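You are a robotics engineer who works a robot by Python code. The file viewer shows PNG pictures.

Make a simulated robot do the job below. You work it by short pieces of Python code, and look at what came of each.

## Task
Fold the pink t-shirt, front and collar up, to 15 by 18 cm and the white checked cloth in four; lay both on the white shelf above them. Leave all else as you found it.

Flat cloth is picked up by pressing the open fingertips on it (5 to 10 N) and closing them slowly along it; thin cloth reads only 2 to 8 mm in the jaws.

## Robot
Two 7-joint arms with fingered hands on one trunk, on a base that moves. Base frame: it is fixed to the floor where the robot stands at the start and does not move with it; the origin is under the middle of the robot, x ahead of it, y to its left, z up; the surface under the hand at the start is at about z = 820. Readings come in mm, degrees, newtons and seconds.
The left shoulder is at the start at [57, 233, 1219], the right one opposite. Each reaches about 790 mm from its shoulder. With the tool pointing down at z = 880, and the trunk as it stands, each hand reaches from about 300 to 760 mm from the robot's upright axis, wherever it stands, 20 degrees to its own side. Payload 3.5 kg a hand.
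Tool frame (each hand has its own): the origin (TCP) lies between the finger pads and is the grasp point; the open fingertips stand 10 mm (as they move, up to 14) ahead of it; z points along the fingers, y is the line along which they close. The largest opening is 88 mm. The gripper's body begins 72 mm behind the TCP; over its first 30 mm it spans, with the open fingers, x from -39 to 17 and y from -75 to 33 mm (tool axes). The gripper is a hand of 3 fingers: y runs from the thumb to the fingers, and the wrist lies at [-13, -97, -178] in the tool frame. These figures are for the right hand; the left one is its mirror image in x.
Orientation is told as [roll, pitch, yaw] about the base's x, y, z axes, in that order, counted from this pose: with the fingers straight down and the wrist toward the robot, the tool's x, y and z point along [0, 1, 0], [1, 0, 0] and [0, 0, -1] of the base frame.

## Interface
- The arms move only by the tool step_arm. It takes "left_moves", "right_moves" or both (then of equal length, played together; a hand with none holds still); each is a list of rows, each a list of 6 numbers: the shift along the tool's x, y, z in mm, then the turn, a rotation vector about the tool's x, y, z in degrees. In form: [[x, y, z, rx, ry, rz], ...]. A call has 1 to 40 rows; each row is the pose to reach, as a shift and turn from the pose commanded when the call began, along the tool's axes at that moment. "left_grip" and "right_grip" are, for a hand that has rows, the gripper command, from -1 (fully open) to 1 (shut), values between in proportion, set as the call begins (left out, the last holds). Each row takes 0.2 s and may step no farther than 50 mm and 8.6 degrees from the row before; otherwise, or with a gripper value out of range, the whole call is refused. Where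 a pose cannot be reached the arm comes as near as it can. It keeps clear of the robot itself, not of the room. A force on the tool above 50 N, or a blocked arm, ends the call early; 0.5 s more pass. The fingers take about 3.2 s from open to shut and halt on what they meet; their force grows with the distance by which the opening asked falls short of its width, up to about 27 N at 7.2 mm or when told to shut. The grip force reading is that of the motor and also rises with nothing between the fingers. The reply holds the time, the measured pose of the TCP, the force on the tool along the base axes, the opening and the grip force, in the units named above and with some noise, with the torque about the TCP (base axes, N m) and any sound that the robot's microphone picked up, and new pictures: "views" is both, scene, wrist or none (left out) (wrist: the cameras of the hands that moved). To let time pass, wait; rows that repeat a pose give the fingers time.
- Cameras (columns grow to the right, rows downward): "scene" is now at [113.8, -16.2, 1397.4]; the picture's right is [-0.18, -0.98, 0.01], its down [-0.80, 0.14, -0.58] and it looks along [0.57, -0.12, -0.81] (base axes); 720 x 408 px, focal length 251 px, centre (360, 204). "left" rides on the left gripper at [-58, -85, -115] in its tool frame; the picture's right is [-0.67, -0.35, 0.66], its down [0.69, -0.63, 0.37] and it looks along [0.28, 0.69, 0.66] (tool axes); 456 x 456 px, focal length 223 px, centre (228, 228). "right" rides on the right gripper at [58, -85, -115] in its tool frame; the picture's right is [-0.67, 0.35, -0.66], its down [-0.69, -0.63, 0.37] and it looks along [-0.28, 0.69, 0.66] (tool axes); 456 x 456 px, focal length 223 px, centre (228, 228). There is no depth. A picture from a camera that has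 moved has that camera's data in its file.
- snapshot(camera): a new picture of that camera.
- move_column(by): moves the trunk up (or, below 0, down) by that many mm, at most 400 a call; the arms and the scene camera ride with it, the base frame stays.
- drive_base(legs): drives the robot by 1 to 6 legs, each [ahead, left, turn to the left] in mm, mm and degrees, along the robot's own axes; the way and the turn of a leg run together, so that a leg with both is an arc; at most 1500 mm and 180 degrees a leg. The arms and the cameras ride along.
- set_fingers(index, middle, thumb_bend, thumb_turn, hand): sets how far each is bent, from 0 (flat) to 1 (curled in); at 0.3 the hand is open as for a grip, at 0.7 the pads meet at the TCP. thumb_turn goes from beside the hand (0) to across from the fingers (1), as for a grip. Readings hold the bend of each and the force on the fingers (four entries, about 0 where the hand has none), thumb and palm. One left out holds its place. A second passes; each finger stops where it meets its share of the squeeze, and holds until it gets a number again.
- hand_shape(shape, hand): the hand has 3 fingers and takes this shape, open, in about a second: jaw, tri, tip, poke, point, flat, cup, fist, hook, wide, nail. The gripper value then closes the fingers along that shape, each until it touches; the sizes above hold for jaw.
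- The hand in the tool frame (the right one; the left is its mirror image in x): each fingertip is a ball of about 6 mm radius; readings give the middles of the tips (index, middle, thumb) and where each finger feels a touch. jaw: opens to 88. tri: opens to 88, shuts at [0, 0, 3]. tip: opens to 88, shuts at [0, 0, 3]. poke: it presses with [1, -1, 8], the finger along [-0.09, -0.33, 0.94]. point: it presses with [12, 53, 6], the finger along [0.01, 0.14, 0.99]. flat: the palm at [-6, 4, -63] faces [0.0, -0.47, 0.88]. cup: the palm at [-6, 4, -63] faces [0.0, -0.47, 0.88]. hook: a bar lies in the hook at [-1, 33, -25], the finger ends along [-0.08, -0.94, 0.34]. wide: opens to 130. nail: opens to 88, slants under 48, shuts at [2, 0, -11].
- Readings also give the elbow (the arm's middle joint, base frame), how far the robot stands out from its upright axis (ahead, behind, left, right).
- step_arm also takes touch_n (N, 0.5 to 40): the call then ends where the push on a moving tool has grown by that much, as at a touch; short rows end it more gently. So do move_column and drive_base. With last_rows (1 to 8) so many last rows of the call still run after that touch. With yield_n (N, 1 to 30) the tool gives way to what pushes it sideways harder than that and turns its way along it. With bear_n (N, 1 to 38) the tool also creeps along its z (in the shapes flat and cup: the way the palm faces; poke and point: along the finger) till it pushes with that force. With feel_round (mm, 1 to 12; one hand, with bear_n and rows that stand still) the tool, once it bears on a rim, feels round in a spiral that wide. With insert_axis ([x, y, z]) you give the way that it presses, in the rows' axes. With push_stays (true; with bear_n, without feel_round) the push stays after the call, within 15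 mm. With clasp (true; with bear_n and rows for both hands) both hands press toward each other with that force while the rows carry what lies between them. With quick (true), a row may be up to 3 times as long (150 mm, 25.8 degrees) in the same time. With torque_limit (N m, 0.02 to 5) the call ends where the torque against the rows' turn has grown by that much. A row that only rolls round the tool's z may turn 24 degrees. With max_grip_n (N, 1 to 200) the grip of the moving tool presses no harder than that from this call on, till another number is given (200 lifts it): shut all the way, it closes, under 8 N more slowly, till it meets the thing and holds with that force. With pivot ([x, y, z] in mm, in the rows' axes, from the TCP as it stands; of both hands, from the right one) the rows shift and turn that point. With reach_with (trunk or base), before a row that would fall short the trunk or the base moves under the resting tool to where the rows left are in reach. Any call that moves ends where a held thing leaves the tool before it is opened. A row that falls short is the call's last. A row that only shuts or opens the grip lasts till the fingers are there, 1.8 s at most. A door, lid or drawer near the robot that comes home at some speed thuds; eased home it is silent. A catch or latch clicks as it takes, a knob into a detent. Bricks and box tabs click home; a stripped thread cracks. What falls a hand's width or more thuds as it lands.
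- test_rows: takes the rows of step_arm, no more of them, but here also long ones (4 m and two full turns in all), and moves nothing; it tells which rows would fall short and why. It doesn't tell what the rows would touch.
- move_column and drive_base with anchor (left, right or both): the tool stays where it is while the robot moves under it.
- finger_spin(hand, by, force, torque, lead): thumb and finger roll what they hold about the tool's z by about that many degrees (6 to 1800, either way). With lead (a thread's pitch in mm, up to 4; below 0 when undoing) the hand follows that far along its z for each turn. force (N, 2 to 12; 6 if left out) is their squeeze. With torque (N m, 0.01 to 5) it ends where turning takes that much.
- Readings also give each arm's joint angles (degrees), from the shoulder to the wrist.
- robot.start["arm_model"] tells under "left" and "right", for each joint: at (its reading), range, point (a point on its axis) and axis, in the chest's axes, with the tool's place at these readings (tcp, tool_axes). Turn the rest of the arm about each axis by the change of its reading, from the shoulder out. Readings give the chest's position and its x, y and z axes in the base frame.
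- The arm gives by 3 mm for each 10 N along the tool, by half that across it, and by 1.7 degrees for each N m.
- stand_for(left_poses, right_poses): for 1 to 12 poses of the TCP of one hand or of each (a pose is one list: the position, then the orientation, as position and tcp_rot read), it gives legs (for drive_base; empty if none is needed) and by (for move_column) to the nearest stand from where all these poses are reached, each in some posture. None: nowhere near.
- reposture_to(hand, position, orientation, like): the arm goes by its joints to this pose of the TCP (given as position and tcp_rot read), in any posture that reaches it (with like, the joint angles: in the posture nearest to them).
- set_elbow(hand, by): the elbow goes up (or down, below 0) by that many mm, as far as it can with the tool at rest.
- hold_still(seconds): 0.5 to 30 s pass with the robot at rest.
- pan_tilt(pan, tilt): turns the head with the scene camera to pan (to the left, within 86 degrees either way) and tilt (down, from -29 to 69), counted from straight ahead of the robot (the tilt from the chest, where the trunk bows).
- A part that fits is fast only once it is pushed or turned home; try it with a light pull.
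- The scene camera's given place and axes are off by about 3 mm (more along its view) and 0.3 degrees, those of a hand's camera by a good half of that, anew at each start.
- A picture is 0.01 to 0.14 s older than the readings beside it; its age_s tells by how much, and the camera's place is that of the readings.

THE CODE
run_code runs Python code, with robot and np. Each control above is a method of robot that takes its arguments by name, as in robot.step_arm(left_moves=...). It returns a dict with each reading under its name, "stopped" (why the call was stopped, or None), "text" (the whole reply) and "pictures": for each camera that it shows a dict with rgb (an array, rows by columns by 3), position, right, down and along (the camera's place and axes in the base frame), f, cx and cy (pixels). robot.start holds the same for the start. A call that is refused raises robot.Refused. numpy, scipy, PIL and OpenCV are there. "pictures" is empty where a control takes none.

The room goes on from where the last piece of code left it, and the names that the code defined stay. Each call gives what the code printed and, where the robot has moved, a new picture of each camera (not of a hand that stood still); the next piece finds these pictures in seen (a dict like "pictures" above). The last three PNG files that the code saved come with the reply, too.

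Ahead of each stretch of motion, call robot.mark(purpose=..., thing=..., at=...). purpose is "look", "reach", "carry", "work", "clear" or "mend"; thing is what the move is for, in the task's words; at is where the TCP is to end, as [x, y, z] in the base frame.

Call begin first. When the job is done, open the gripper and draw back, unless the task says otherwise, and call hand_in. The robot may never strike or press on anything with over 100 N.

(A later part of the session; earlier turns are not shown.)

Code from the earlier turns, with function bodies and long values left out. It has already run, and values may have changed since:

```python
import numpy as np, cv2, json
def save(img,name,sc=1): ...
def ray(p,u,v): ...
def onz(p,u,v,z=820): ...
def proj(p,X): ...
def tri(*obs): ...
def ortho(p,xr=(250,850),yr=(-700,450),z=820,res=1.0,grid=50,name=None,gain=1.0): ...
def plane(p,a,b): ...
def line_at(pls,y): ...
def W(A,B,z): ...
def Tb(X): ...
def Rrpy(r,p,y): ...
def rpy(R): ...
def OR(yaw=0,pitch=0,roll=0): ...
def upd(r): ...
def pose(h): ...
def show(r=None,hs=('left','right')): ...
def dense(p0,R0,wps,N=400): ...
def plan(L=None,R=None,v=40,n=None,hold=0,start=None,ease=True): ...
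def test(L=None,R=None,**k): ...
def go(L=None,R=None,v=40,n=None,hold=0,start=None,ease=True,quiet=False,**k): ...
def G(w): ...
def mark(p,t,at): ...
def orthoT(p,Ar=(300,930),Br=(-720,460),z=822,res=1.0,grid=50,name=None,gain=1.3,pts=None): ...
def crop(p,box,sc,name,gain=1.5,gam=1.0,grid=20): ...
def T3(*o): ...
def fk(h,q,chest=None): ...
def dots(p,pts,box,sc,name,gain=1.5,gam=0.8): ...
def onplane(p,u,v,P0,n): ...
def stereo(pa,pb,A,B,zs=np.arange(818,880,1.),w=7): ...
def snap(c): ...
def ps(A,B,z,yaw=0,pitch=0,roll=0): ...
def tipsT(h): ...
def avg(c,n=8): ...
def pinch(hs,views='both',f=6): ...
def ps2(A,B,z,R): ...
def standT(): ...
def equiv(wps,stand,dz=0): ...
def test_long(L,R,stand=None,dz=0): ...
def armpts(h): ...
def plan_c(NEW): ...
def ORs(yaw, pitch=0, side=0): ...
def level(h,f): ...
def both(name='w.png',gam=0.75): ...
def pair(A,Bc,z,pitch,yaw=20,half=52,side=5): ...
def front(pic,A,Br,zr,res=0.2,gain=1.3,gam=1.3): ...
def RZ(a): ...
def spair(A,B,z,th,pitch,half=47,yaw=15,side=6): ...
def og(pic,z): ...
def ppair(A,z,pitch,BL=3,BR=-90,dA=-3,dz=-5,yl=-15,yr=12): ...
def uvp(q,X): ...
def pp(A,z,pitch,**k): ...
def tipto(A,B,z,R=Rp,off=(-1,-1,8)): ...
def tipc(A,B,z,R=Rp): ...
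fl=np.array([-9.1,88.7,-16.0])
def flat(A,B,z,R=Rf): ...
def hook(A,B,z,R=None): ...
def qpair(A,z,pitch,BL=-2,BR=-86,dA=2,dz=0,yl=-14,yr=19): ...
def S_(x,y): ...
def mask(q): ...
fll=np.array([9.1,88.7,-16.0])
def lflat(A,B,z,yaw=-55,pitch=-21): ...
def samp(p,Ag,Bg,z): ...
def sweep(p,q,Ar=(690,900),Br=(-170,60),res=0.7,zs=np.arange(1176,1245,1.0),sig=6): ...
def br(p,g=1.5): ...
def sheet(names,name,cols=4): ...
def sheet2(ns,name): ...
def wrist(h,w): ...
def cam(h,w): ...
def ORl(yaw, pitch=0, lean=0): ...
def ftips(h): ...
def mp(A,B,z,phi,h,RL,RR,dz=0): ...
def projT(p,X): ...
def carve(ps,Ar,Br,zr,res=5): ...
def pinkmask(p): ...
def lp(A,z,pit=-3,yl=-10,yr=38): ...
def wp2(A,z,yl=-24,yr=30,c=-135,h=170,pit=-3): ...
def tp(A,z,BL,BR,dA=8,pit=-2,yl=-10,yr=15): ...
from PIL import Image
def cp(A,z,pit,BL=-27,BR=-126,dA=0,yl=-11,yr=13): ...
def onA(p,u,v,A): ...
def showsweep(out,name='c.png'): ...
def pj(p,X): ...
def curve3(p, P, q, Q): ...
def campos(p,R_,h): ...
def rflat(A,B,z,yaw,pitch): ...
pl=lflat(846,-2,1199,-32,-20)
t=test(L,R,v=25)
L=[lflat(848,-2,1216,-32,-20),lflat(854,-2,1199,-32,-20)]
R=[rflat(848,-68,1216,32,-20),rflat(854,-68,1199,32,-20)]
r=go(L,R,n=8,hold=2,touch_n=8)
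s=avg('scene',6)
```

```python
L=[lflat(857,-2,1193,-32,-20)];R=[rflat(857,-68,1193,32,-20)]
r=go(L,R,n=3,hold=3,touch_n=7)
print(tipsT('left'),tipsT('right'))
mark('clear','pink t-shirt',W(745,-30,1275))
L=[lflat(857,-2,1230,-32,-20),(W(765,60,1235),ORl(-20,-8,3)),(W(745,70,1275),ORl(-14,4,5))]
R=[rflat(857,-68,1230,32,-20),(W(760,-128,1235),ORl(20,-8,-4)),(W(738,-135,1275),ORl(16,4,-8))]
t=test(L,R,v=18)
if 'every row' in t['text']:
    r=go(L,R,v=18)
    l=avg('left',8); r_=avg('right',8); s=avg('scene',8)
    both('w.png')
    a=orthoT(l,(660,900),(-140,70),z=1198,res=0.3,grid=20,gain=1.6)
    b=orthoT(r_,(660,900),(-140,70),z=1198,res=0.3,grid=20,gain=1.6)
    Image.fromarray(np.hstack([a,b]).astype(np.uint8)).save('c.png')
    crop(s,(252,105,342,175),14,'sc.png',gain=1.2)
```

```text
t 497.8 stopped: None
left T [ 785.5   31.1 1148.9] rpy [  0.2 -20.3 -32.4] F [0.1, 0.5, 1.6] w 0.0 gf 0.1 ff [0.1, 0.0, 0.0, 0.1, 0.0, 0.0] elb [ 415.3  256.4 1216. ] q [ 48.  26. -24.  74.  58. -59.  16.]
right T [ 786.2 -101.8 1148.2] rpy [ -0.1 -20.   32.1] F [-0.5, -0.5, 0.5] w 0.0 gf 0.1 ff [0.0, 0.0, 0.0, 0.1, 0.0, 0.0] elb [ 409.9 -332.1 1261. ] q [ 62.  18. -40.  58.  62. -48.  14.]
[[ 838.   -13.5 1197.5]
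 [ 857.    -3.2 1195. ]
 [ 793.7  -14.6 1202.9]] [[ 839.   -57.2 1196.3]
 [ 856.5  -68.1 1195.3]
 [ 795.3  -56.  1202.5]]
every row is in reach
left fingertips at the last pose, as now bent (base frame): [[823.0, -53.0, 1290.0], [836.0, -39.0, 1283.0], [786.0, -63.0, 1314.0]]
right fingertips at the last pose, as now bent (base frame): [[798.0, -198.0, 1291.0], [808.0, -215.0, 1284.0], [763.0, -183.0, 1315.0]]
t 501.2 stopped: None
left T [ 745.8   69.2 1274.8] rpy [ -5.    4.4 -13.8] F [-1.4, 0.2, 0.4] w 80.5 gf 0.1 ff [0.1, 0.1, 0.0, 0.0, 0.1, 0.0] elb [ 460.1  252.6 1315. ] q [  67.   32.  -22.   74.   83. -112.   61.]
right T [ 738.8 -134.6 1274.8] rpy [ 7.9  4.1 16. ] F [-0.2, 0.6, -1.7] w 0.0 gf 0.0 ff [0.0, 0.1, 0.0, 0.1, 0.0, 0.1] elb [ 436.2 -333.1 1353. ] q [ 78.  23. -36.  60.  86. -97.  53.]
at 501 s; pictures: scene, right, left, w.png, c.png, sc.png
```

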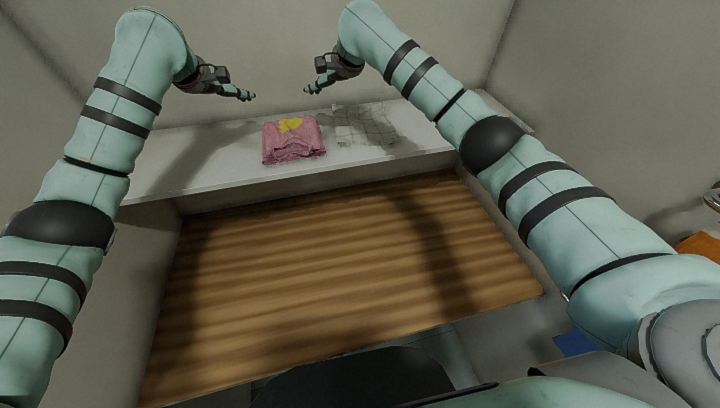

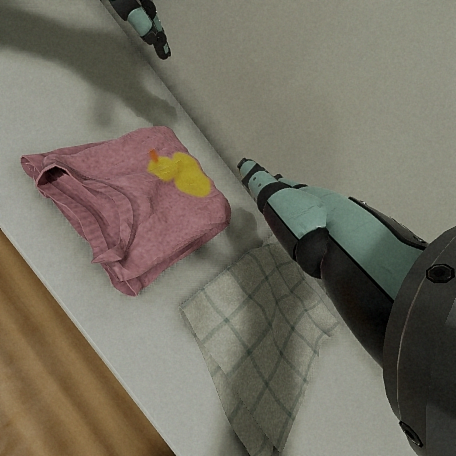

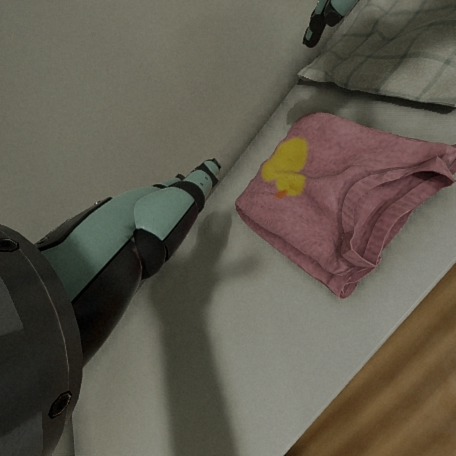

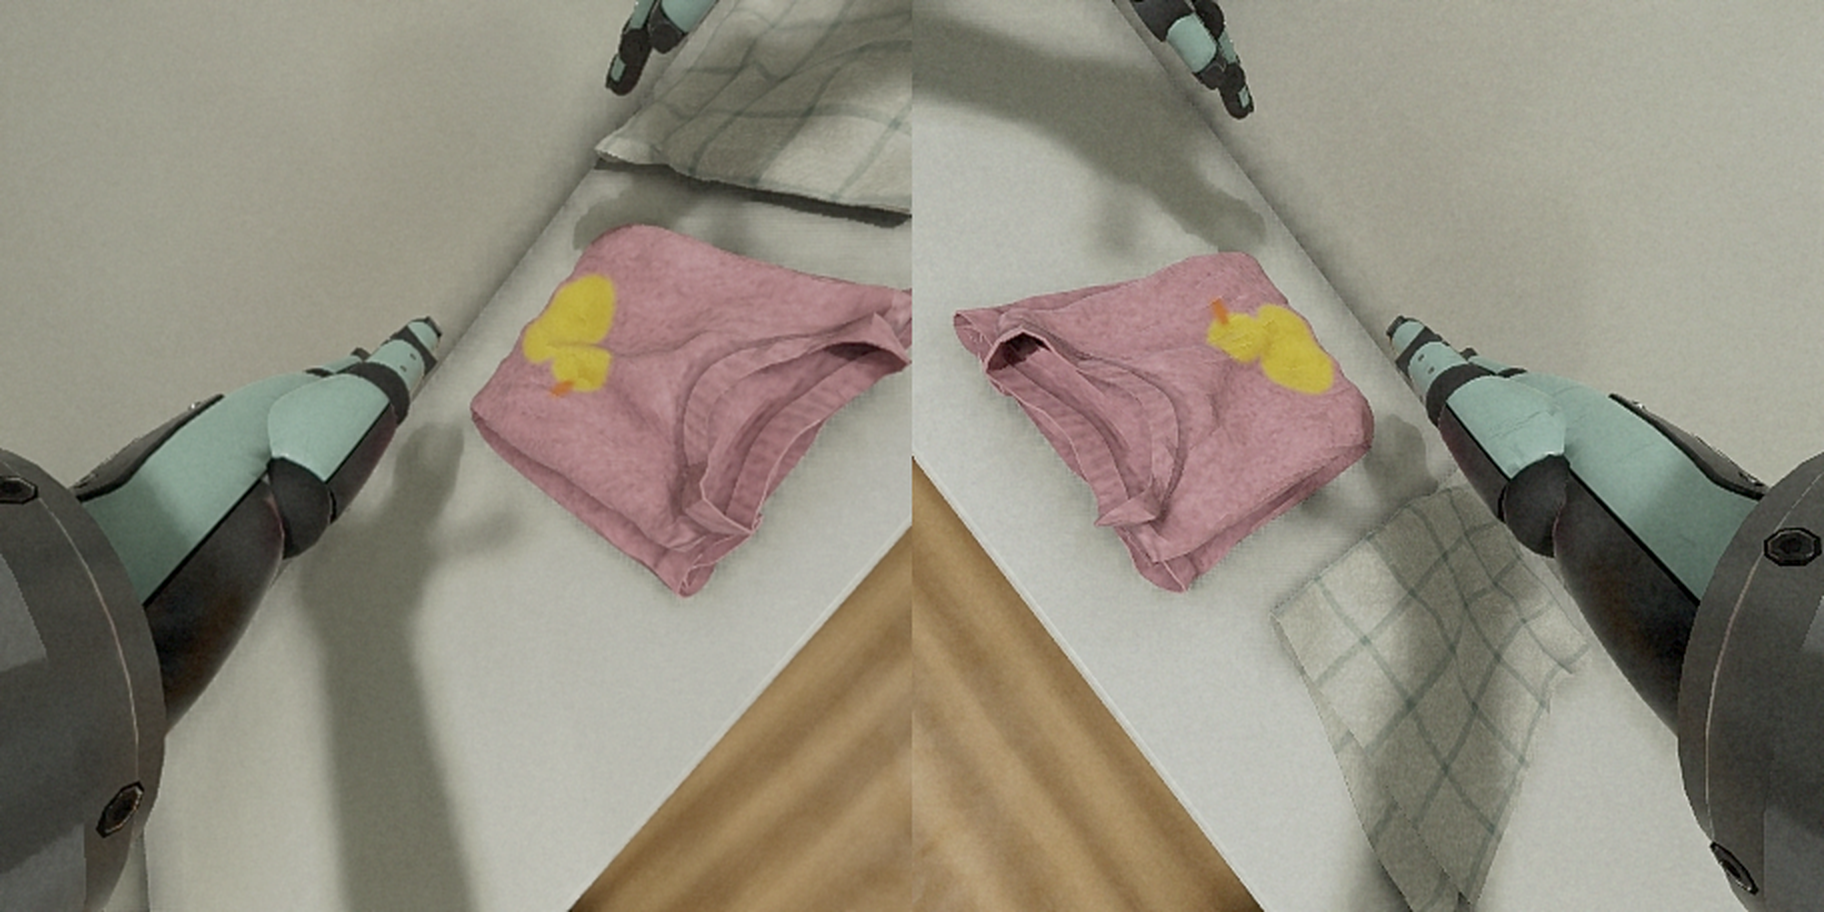

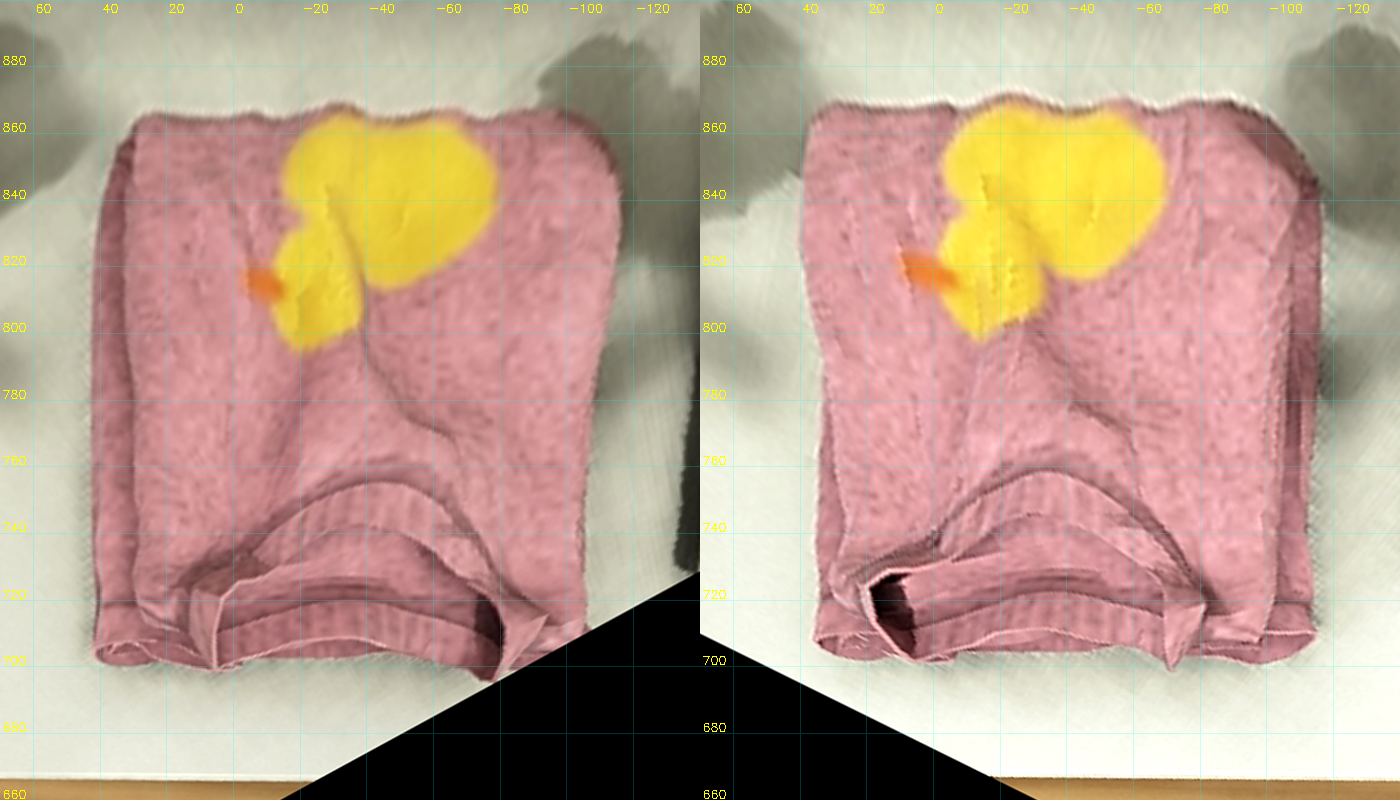

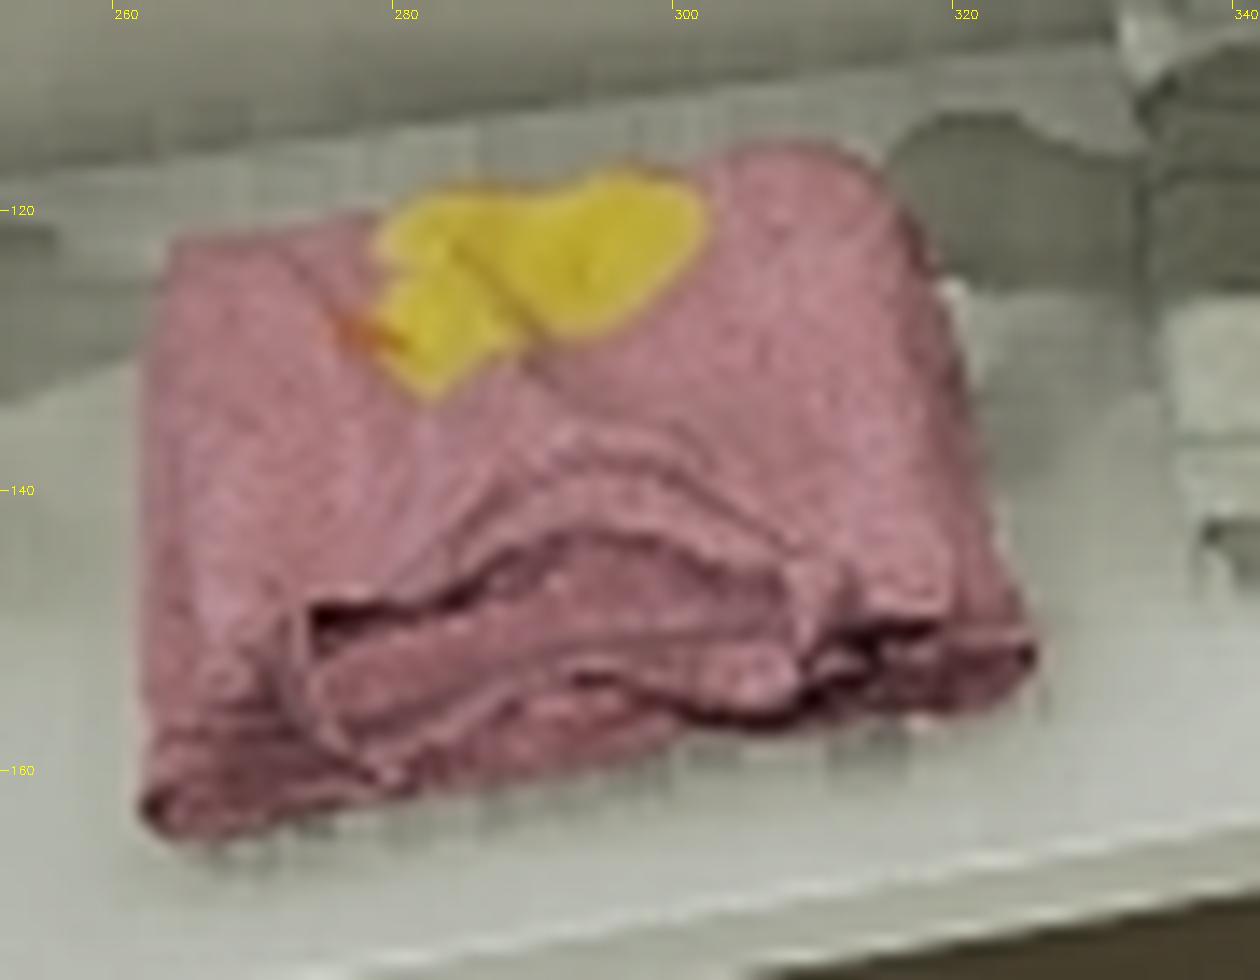

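```python
ims=[orthoT(p,(680,780),(-110,50),z=1198,res=0.2,grid=10,gain=g) for p,g in ((l,1.7),(r_,1.6),(s,1.2))]
Image.fromarray(np.vstack(ims).astype(np.uint8)).save('c.png')
for p in (l,r_,s): print(Tb(p['position']).round(0))
```

```text
[ 660.   40. 1400.]
[ 655. -116. 1402.]
[ 198.  -68. 1580.]
at 501 s; pictures: c.png
```

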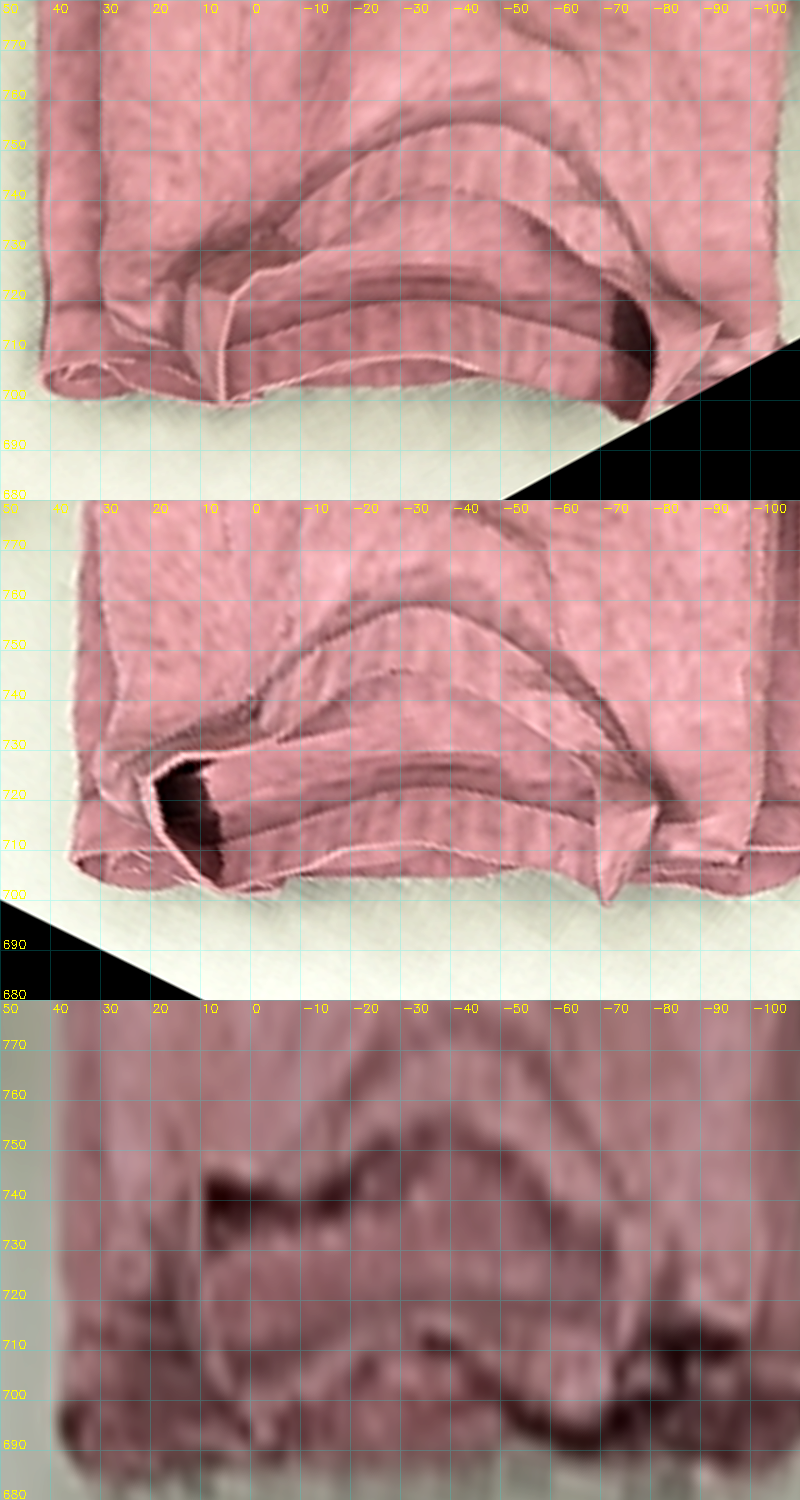

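```python
mark('reach','pink t-shirt',W(712,-35,1203))
r=robot.hand_shape(shape='jaw',hand='right'); upd(r)
L=[lflat(846,5,1268,-30,-10),lflat(846,-30,1245,-45,-19),lflat(846,-36,1232,-48,-20)]
R=[(W(722,-70,1262),ORl(12,0,-4)),(W(713,-38,1240),ORl(9,-2,-2)),(W(712,-35,1222),ORl(8,-3,-2))]
for h,(p,R_),sx in (('l',lflat(846,-36,1197,-48,-20),-1),):
    pts={'cam':[58*sx,-85,-115],'wrist':[-13*sx,-97,-178],'heel':[-6*sx,-40,-87]}
    print({k:Tb(p+R_@np.array(v,float)).round(0).tolist() for k,v in pts.items()})
print(Tb(campos(*R[-1],'right')))
t=test(L,R,v=16)
if 'every row' in t['text']:
    r=go(L,R,v=16,right_grip=G(20),hold=1)
    print(tipsT('left'),tipsT('right'))
    l=avg('left',4); r_=avg('right',4); s=avg('scene',4)
    both('w.png')
```

```text
{'cam': [664.0, 66.0, 1231.0], 'wrist': [695.0, 137.0, 1286.0], 'heel': [747.0, 70.0, 1220.0]}
[ 614.4    5.8 1334.3]
every row is in reach
left fingertips at the last pose, as now bent (base frame): [[816.0, -136.0, 1233.0], [836.0, -133.0, 1233.0], [774.0, -120.0, 1240.0]]
right fingertips at the last pose, as now bent (base frame): [[753.0, -111.0, 1223.0], [754.0, -124.0, 1221.0], [659.0, -109.0, 1217.0]]
t 505.7 stopped: None
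left T [ 786.8   15.8 1185.9] rpy [ -0.2 -20.  -48. ] F [-1.3, 2.2, 1.5] w 80.5 gf 0.2 ff [0.1, 0.0, 0.0, 0.0, 0.0, 0.1] elb [ 435.2  240.6 1243. ] q [ 54.  25. -18.  66.  79. -68.  -6.]
right T [ 711.1  -34.3 1221.5] rpy [ 1.8 -2.9  8. ] F [0.0, -0.7, -1.5] w 17.5 gf 0.0 ff [0.0, 0.0, 0.0, 0.1, 0.1, 0.0] elb [ 433.8 -286.  1321. ] q [ 75.  13. -47.  70.  66. -95.  77.]
[[ 826.3  -40.7 1232.3]
 [ 845.3  -35.9 1231.7]
 [ 782.7  -30.4 1240. ]] [[ 726.4  -26.9 1218.4]
 [ 728.8  -41.4 1218.1]
 [ 696.3  -35.8 1217.8]]
at 506 s; pictures: scene, right, left, w.png
```

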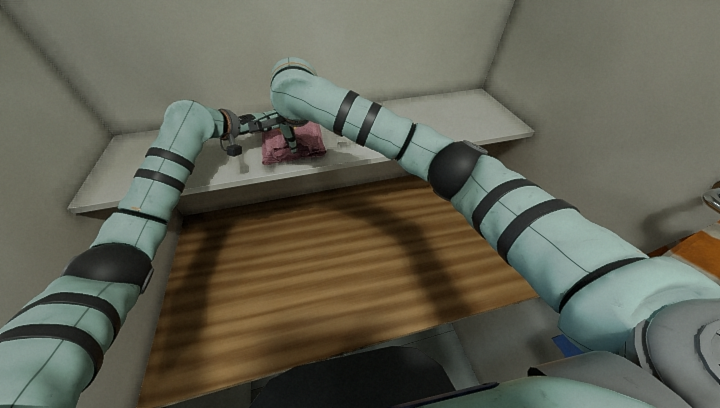

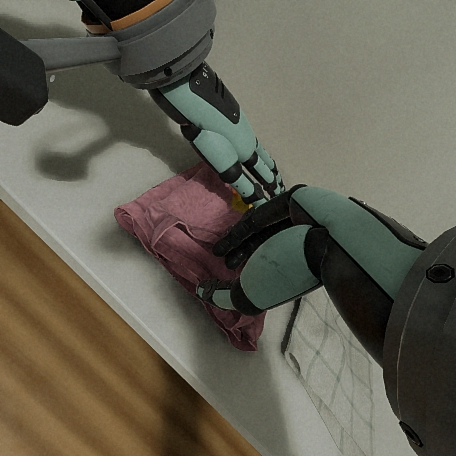

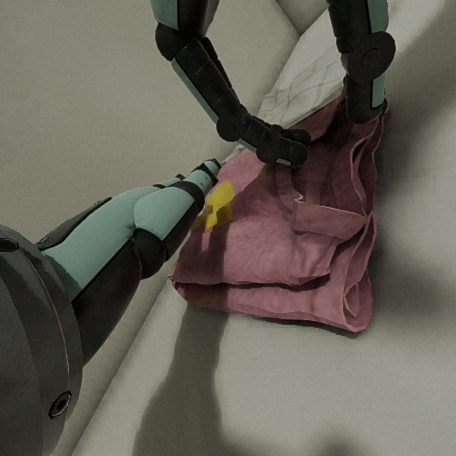

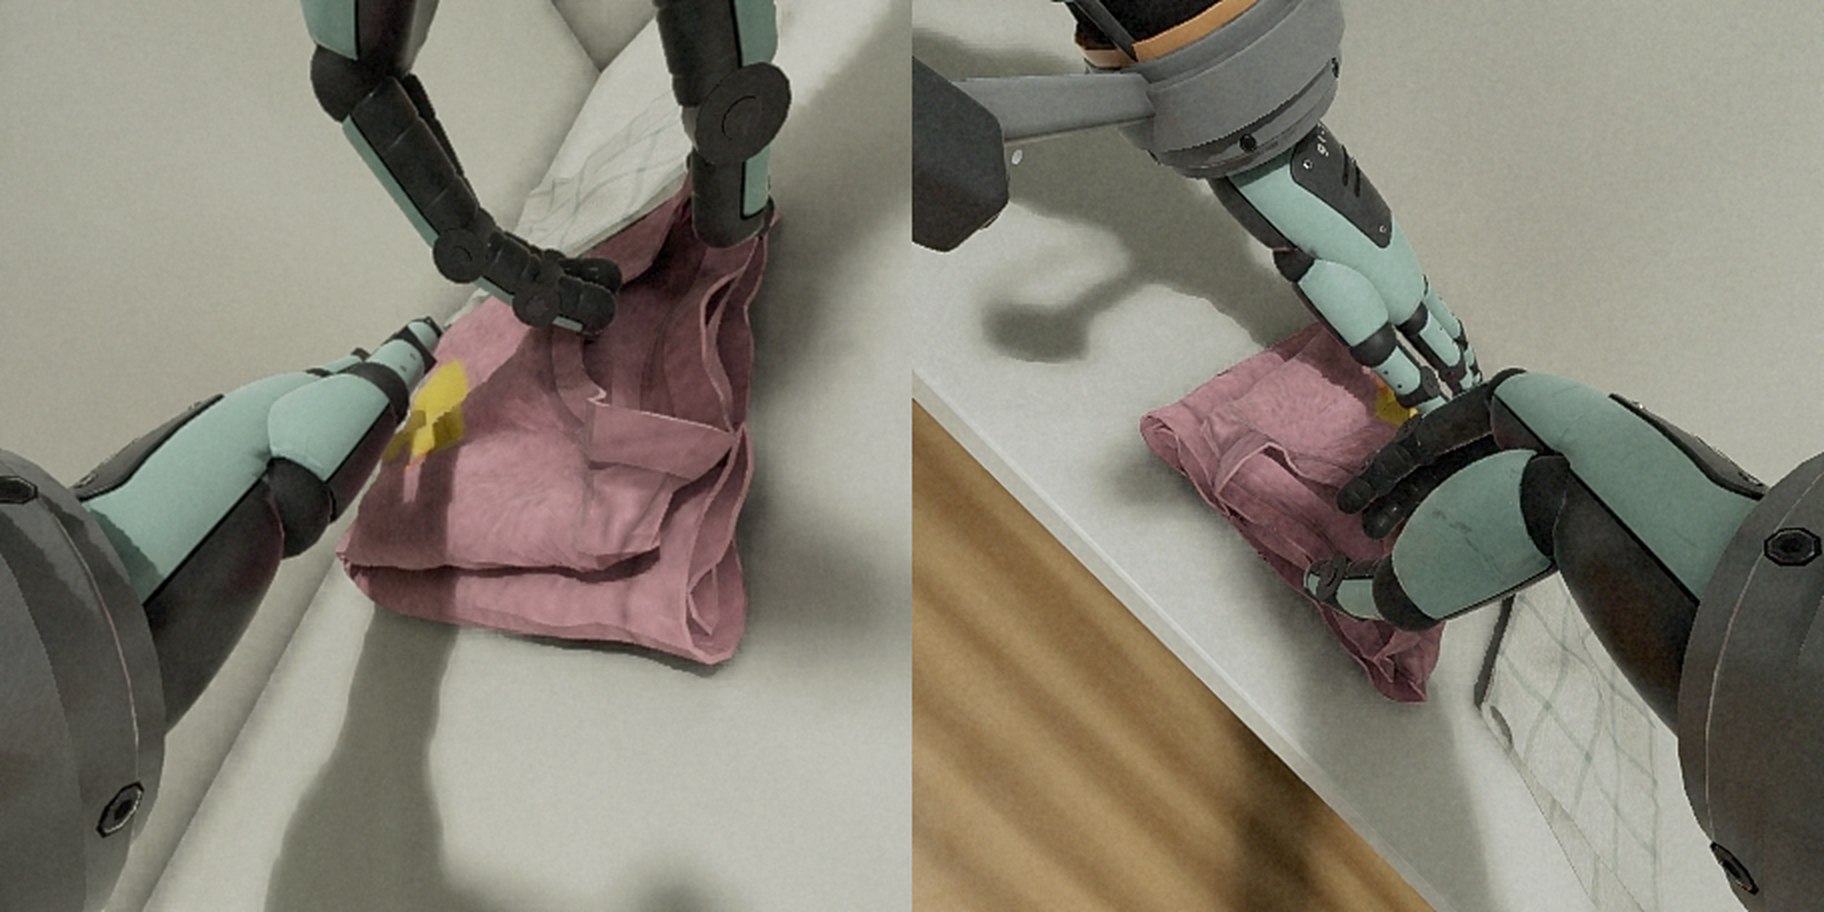

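```python
L=[lflat(848,-36,1198,-48,-20)]
R=[(W(712,-35,1203.5),ORl(8,-3,-2))]
r=go(L,R,n=5)
print(tipsT('left'),tipsT('right'))
l=avg('left',4); r_=avg('right',4)
both('w0.png')
r=go(None,[(W(708,-35,1203.5),ORl(8,-3,-2))],n=4,hold=2,right_grip=1)
print(tipsT('right'))
l=avg('left',4); r_=avg('right',4)
both('w.png')
```

```text
t 506.9 stopped: None
left T [ 789.    15.9 1152.9] rpy [ -0.2 -20.  -48. ] F [-0.1, 1.7, 0.9] w 80.5 gf 0.2 ff [0.0, 0.0, 0.0, 0.0, 0.0, 0.1] elb [ 429.7  236.  1231. ] q [ 52.  23. -18.  62.  78. -64. -11.]
right T [ 712.8  -35.3 1203.7] rpy [ 2.2 -3.   7.9] F [0.0, -0.9, -1.2] w 17.5 gf 0.1 ff [0.0, 0.0, 0.0, 0.1, 0.1, 0.1] elb [ 431.9 -287.2 1311. ] q [ 74.  13. -48.  69.  64. -92.  76.]
[[ 828.5  -40.6 1199.3]
 [ 847.5  -35.9 1198.7]
 [ 784.9  -30.3 1207. ]] [[ 728.2  -27.9 1200.6]
 [ 730.5  -42.4 1200.3]
 [ 698.   -36.7 1199.9]]
t 508.5 stopped: None
right T [ 707.8  -35.  1203.3] rpy [ 2.2 -3.   7.9] F [-0.2, -0.9, -1.3] w 0.0 gf 20.1 ff [0.1, 0.0, 0.0, 0.0, 0.1, 0.1] elb [ 431.2 -290.4 1309. ] q [ 73.  14. -48.  71.  64. -94.  77.]
[[ 709.1  -29.7 1199.5]
 [ 707.2  -44.1 1199.6]
 [ 707.2  -36.6 1200.9]]
at 509 s; pictures: scene, right, left, w0.png, w.png
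```

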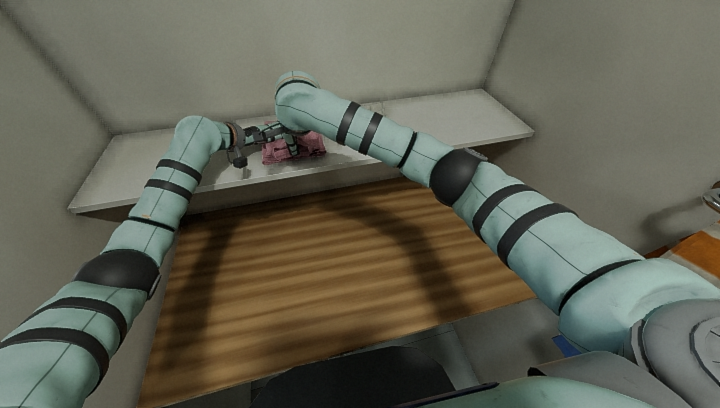

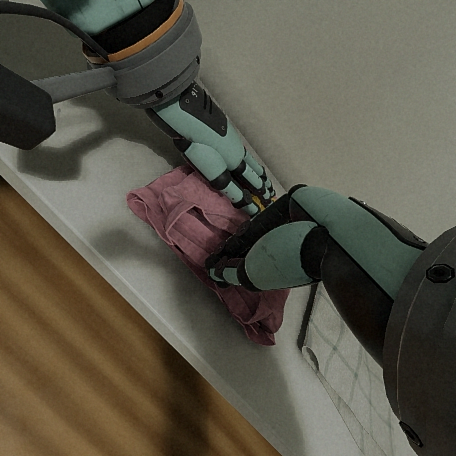

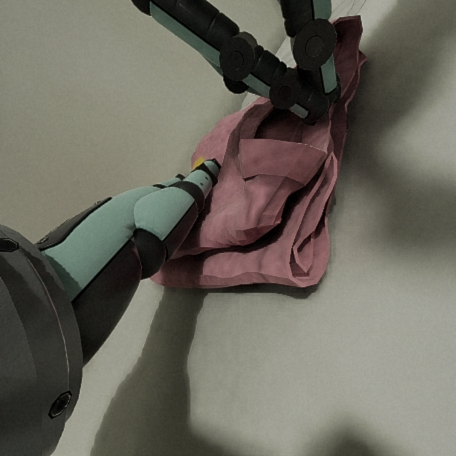

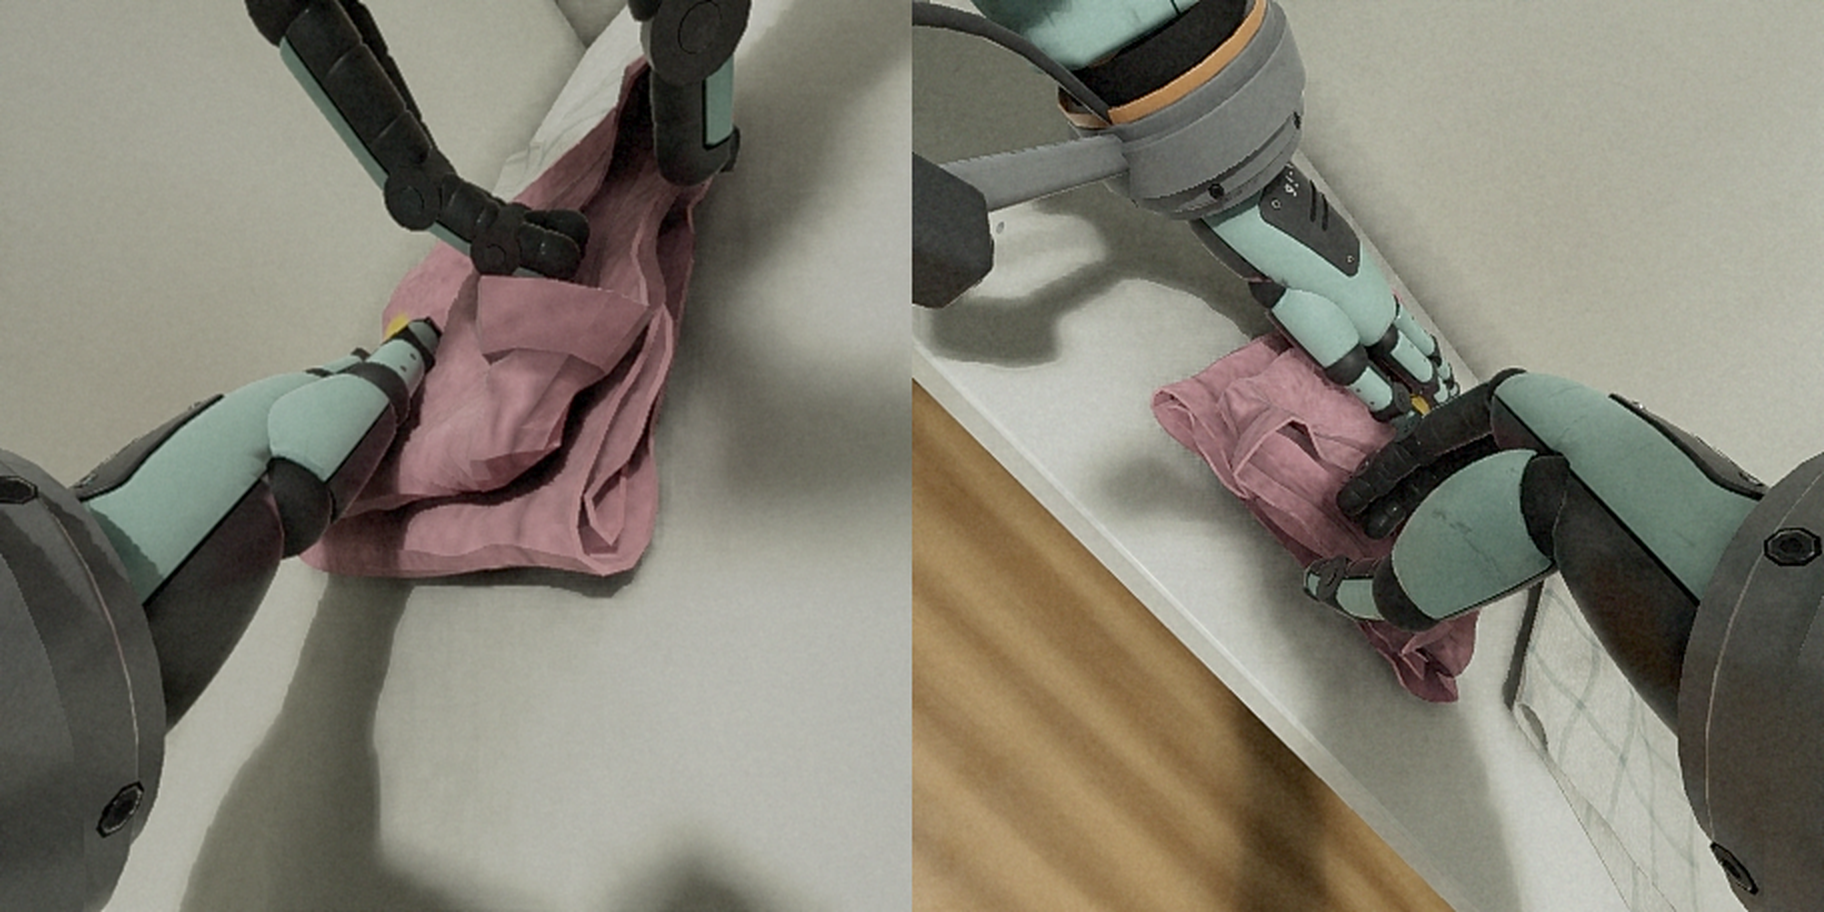

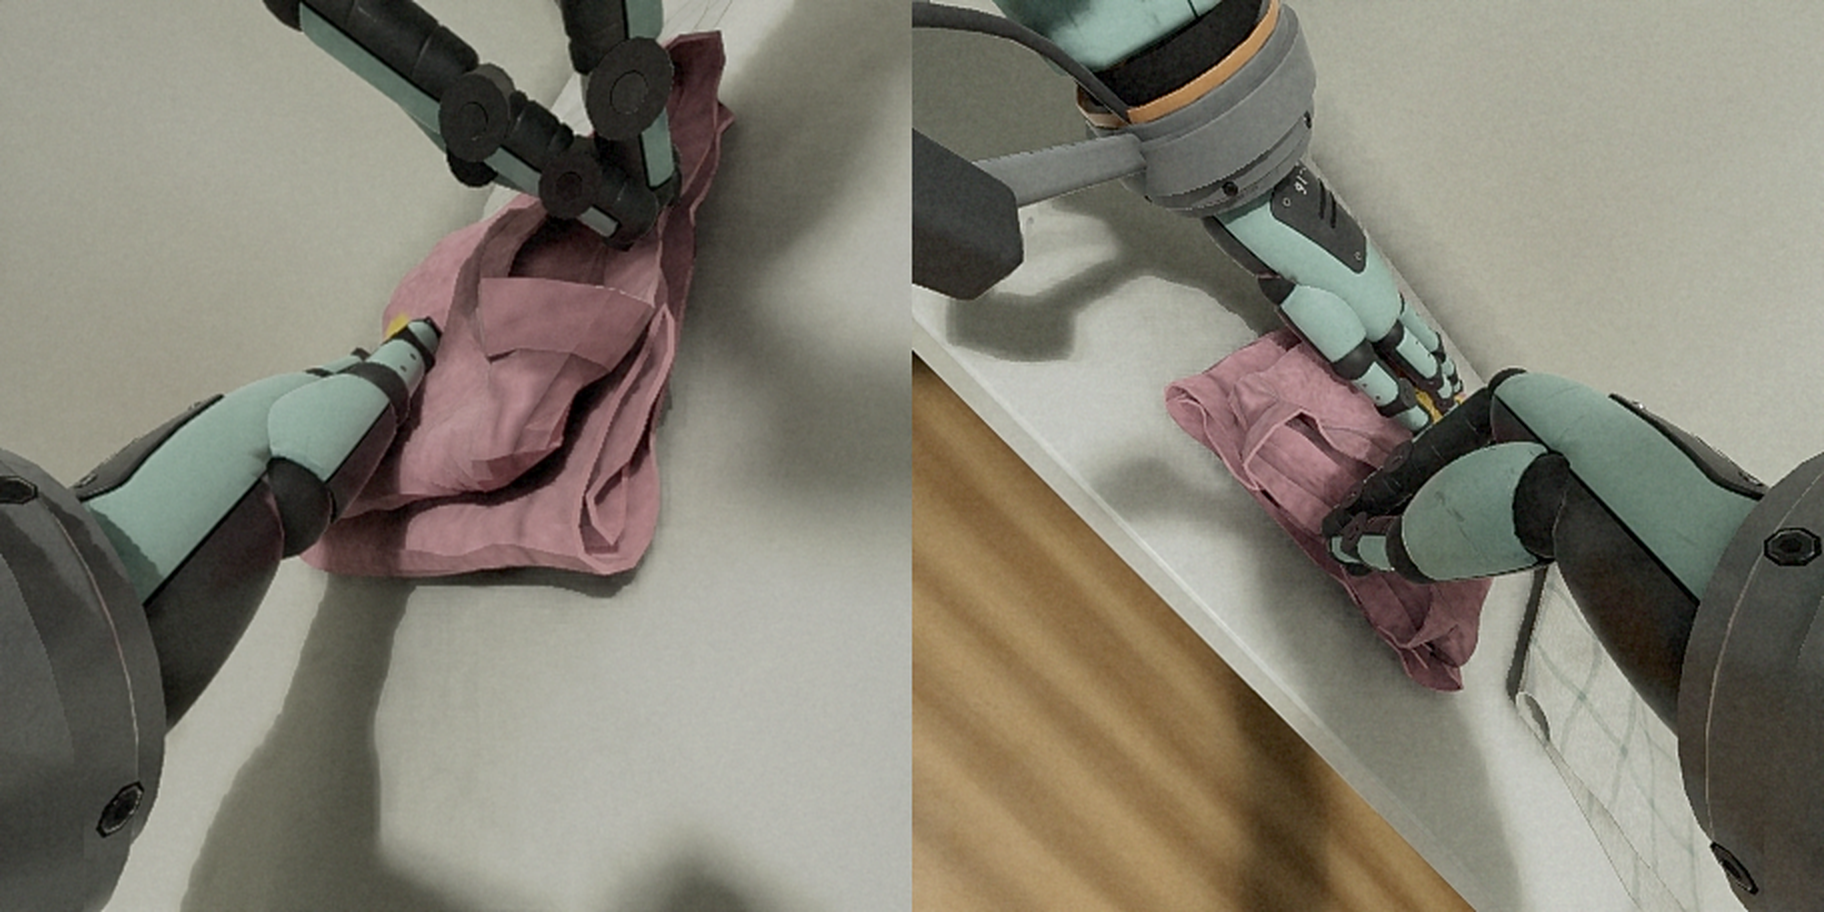

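```python
l=avg('left',8)
crop(l,(250,50,370,180),9,'a.png',gain=2.6,gam=0.8)
crop(r_,(150,210,270,330),9,'b.png',gain=2.6,gam=0.8)
for X in ((709,-30,1199.5),(707,-36.6,1201),(709,-25,1193),(700,-25,1193),(708,-25,1182),(700,6,1198)): print(X,pj(l,W(*X)).round(0))
```

```text
(709, -30, 1199.5) [314. 106.]
(707, -36.6, 1201) [319.  92.]
(709, -25, 1193) [320. 125.]
(700, -25, 1193) [342. 112.]
(708, -25, 1182) [337. 143.]
(700, 6, 1198) [319. 156.]
at 509 s; pictures: a.png, b.png
```

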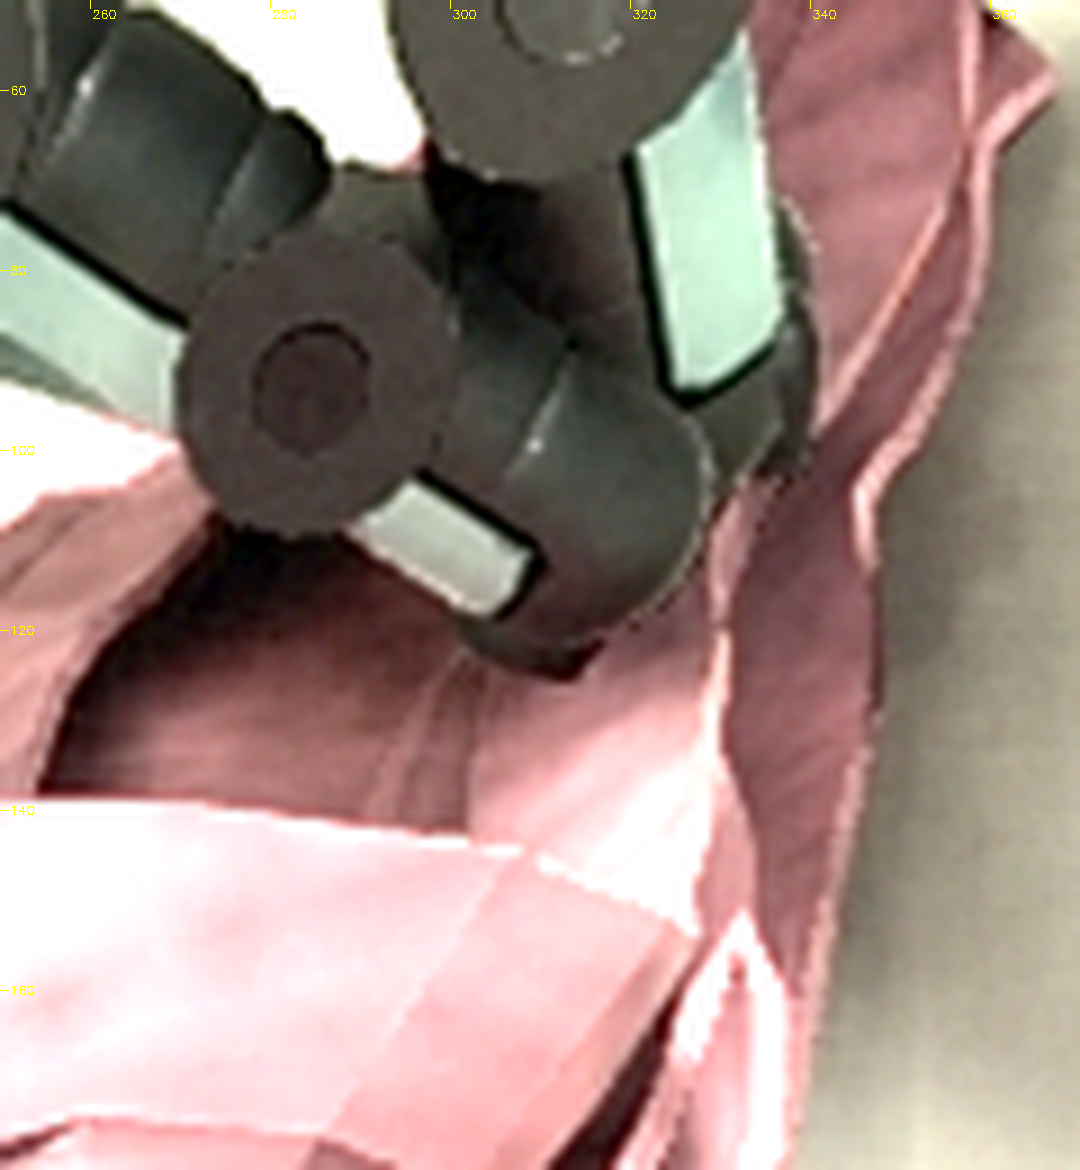

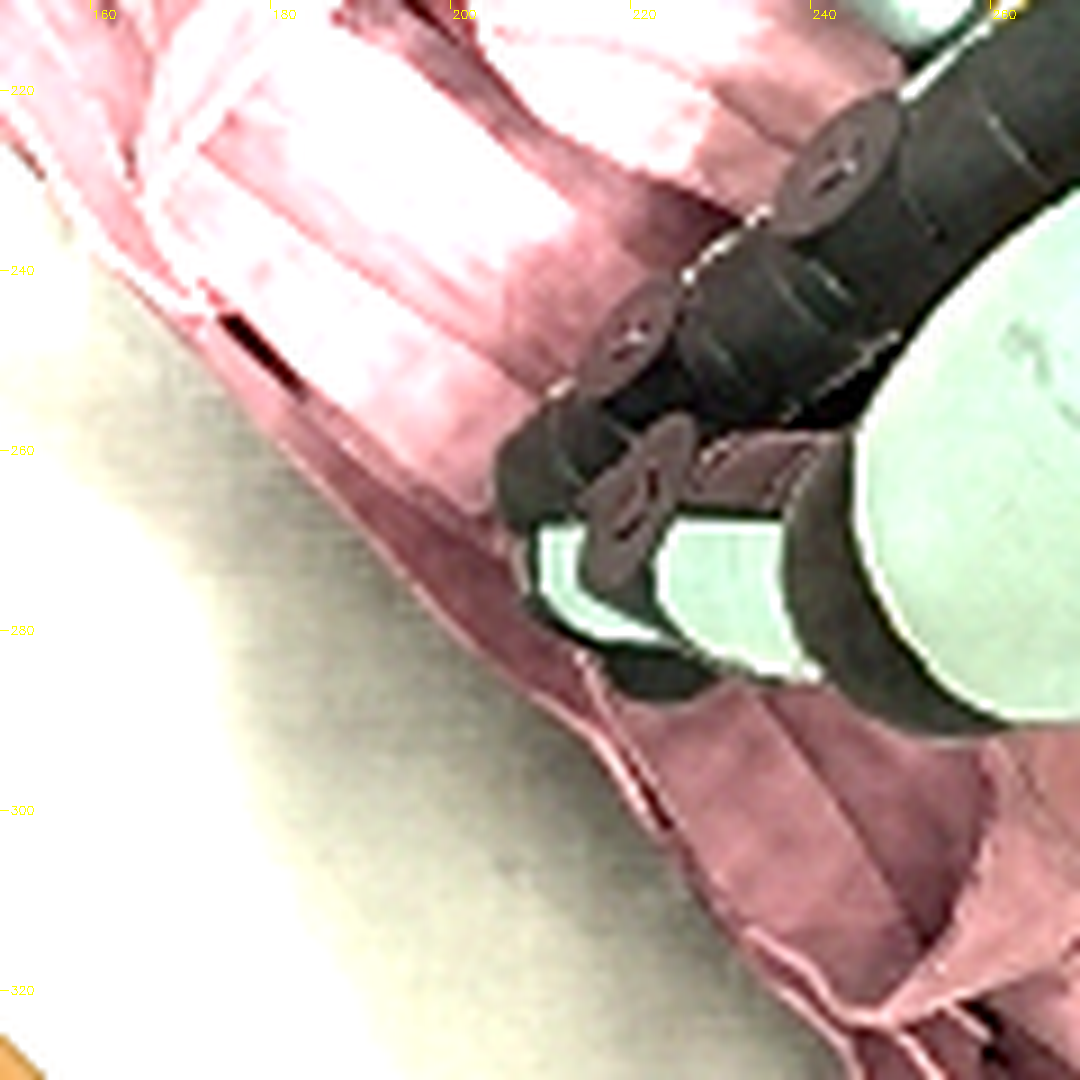

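```python
mark('work','pink t-shirt',W(698,-35,1195))
R=[(W(714,-35,1216),ORl(8,-10,-2)),(W(727,-35,1212),ORl(8,-17,-2)),(W(727,-35,1195),ORl(8,-20,-2))]
t=test(None,R,v=8)
r=go(None,R,v=8,touch_n=8)
print(tipsT('right'))
l=avg('left',4); crop(l,(200,20,400,300),4,'a.png',gain=2.2,gam=0.8)
r=go(None,[(W(703,-35,1194),ORl(8,-20,-2))],n=5,touch_n=10)
print(tipsT('right'))
l=avg('left',4); r_=avg('right',4)
crop(l,(200,20,400,300),4,'b.png',gain=2.2,gam=0.8)
a=orthoT(r_,(660,900),(-140,70),z=1196,res=0.3,grid=20,gain=1.9,name='c.png')
```

```text
every row is in reach
right fingertips at the last pose, as now bent (base frame): [[721.0, -114.0, 1193.0], [717.0, -128.0, 1191.0], [718.0, -120.0, 1193.0]]
t 511.6 stopped: None
right T [ 726.8  -35.1 1194.7] rpy [  1.6 -20.    8.2] F [-0.7, 0.1, -1.3] w 0.0 gf 20.0 ff [0.0, 0.1, 0.1, 0.0, 0.1, 0.0] elb [ 421.7 -312.6 1283. ] q [ 68.  17. -54.  79.  41. -80.  82.]
[[ 726.   -29.7 1191.7]
 [ 728.4  -45.2 1191.2]
 [ 727.1  -37.5 1193.8]]
t 513.2 stopped: None
right T [ 702.9  -35.  1194.5] rpy [  2.  -20.3   8.1] F [-0.4, -0.2, -1.1] w 0.0 gf 19.9 ff [0.0, 0.0, 0.0, 0.1, 0.0, 0.0] elb [ 415.8 -322.3 1271. ] q [ 65.  18. -54.  86.  41. -85.  86.]
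[[ 702.5  -29.6 1192.6]
 [ 704.6  -45.1 1190.9]
 [ 703.2  -37.4 1193.6]]
at 513 s; pictures: scene, right, a.png, b.png, c.png
```

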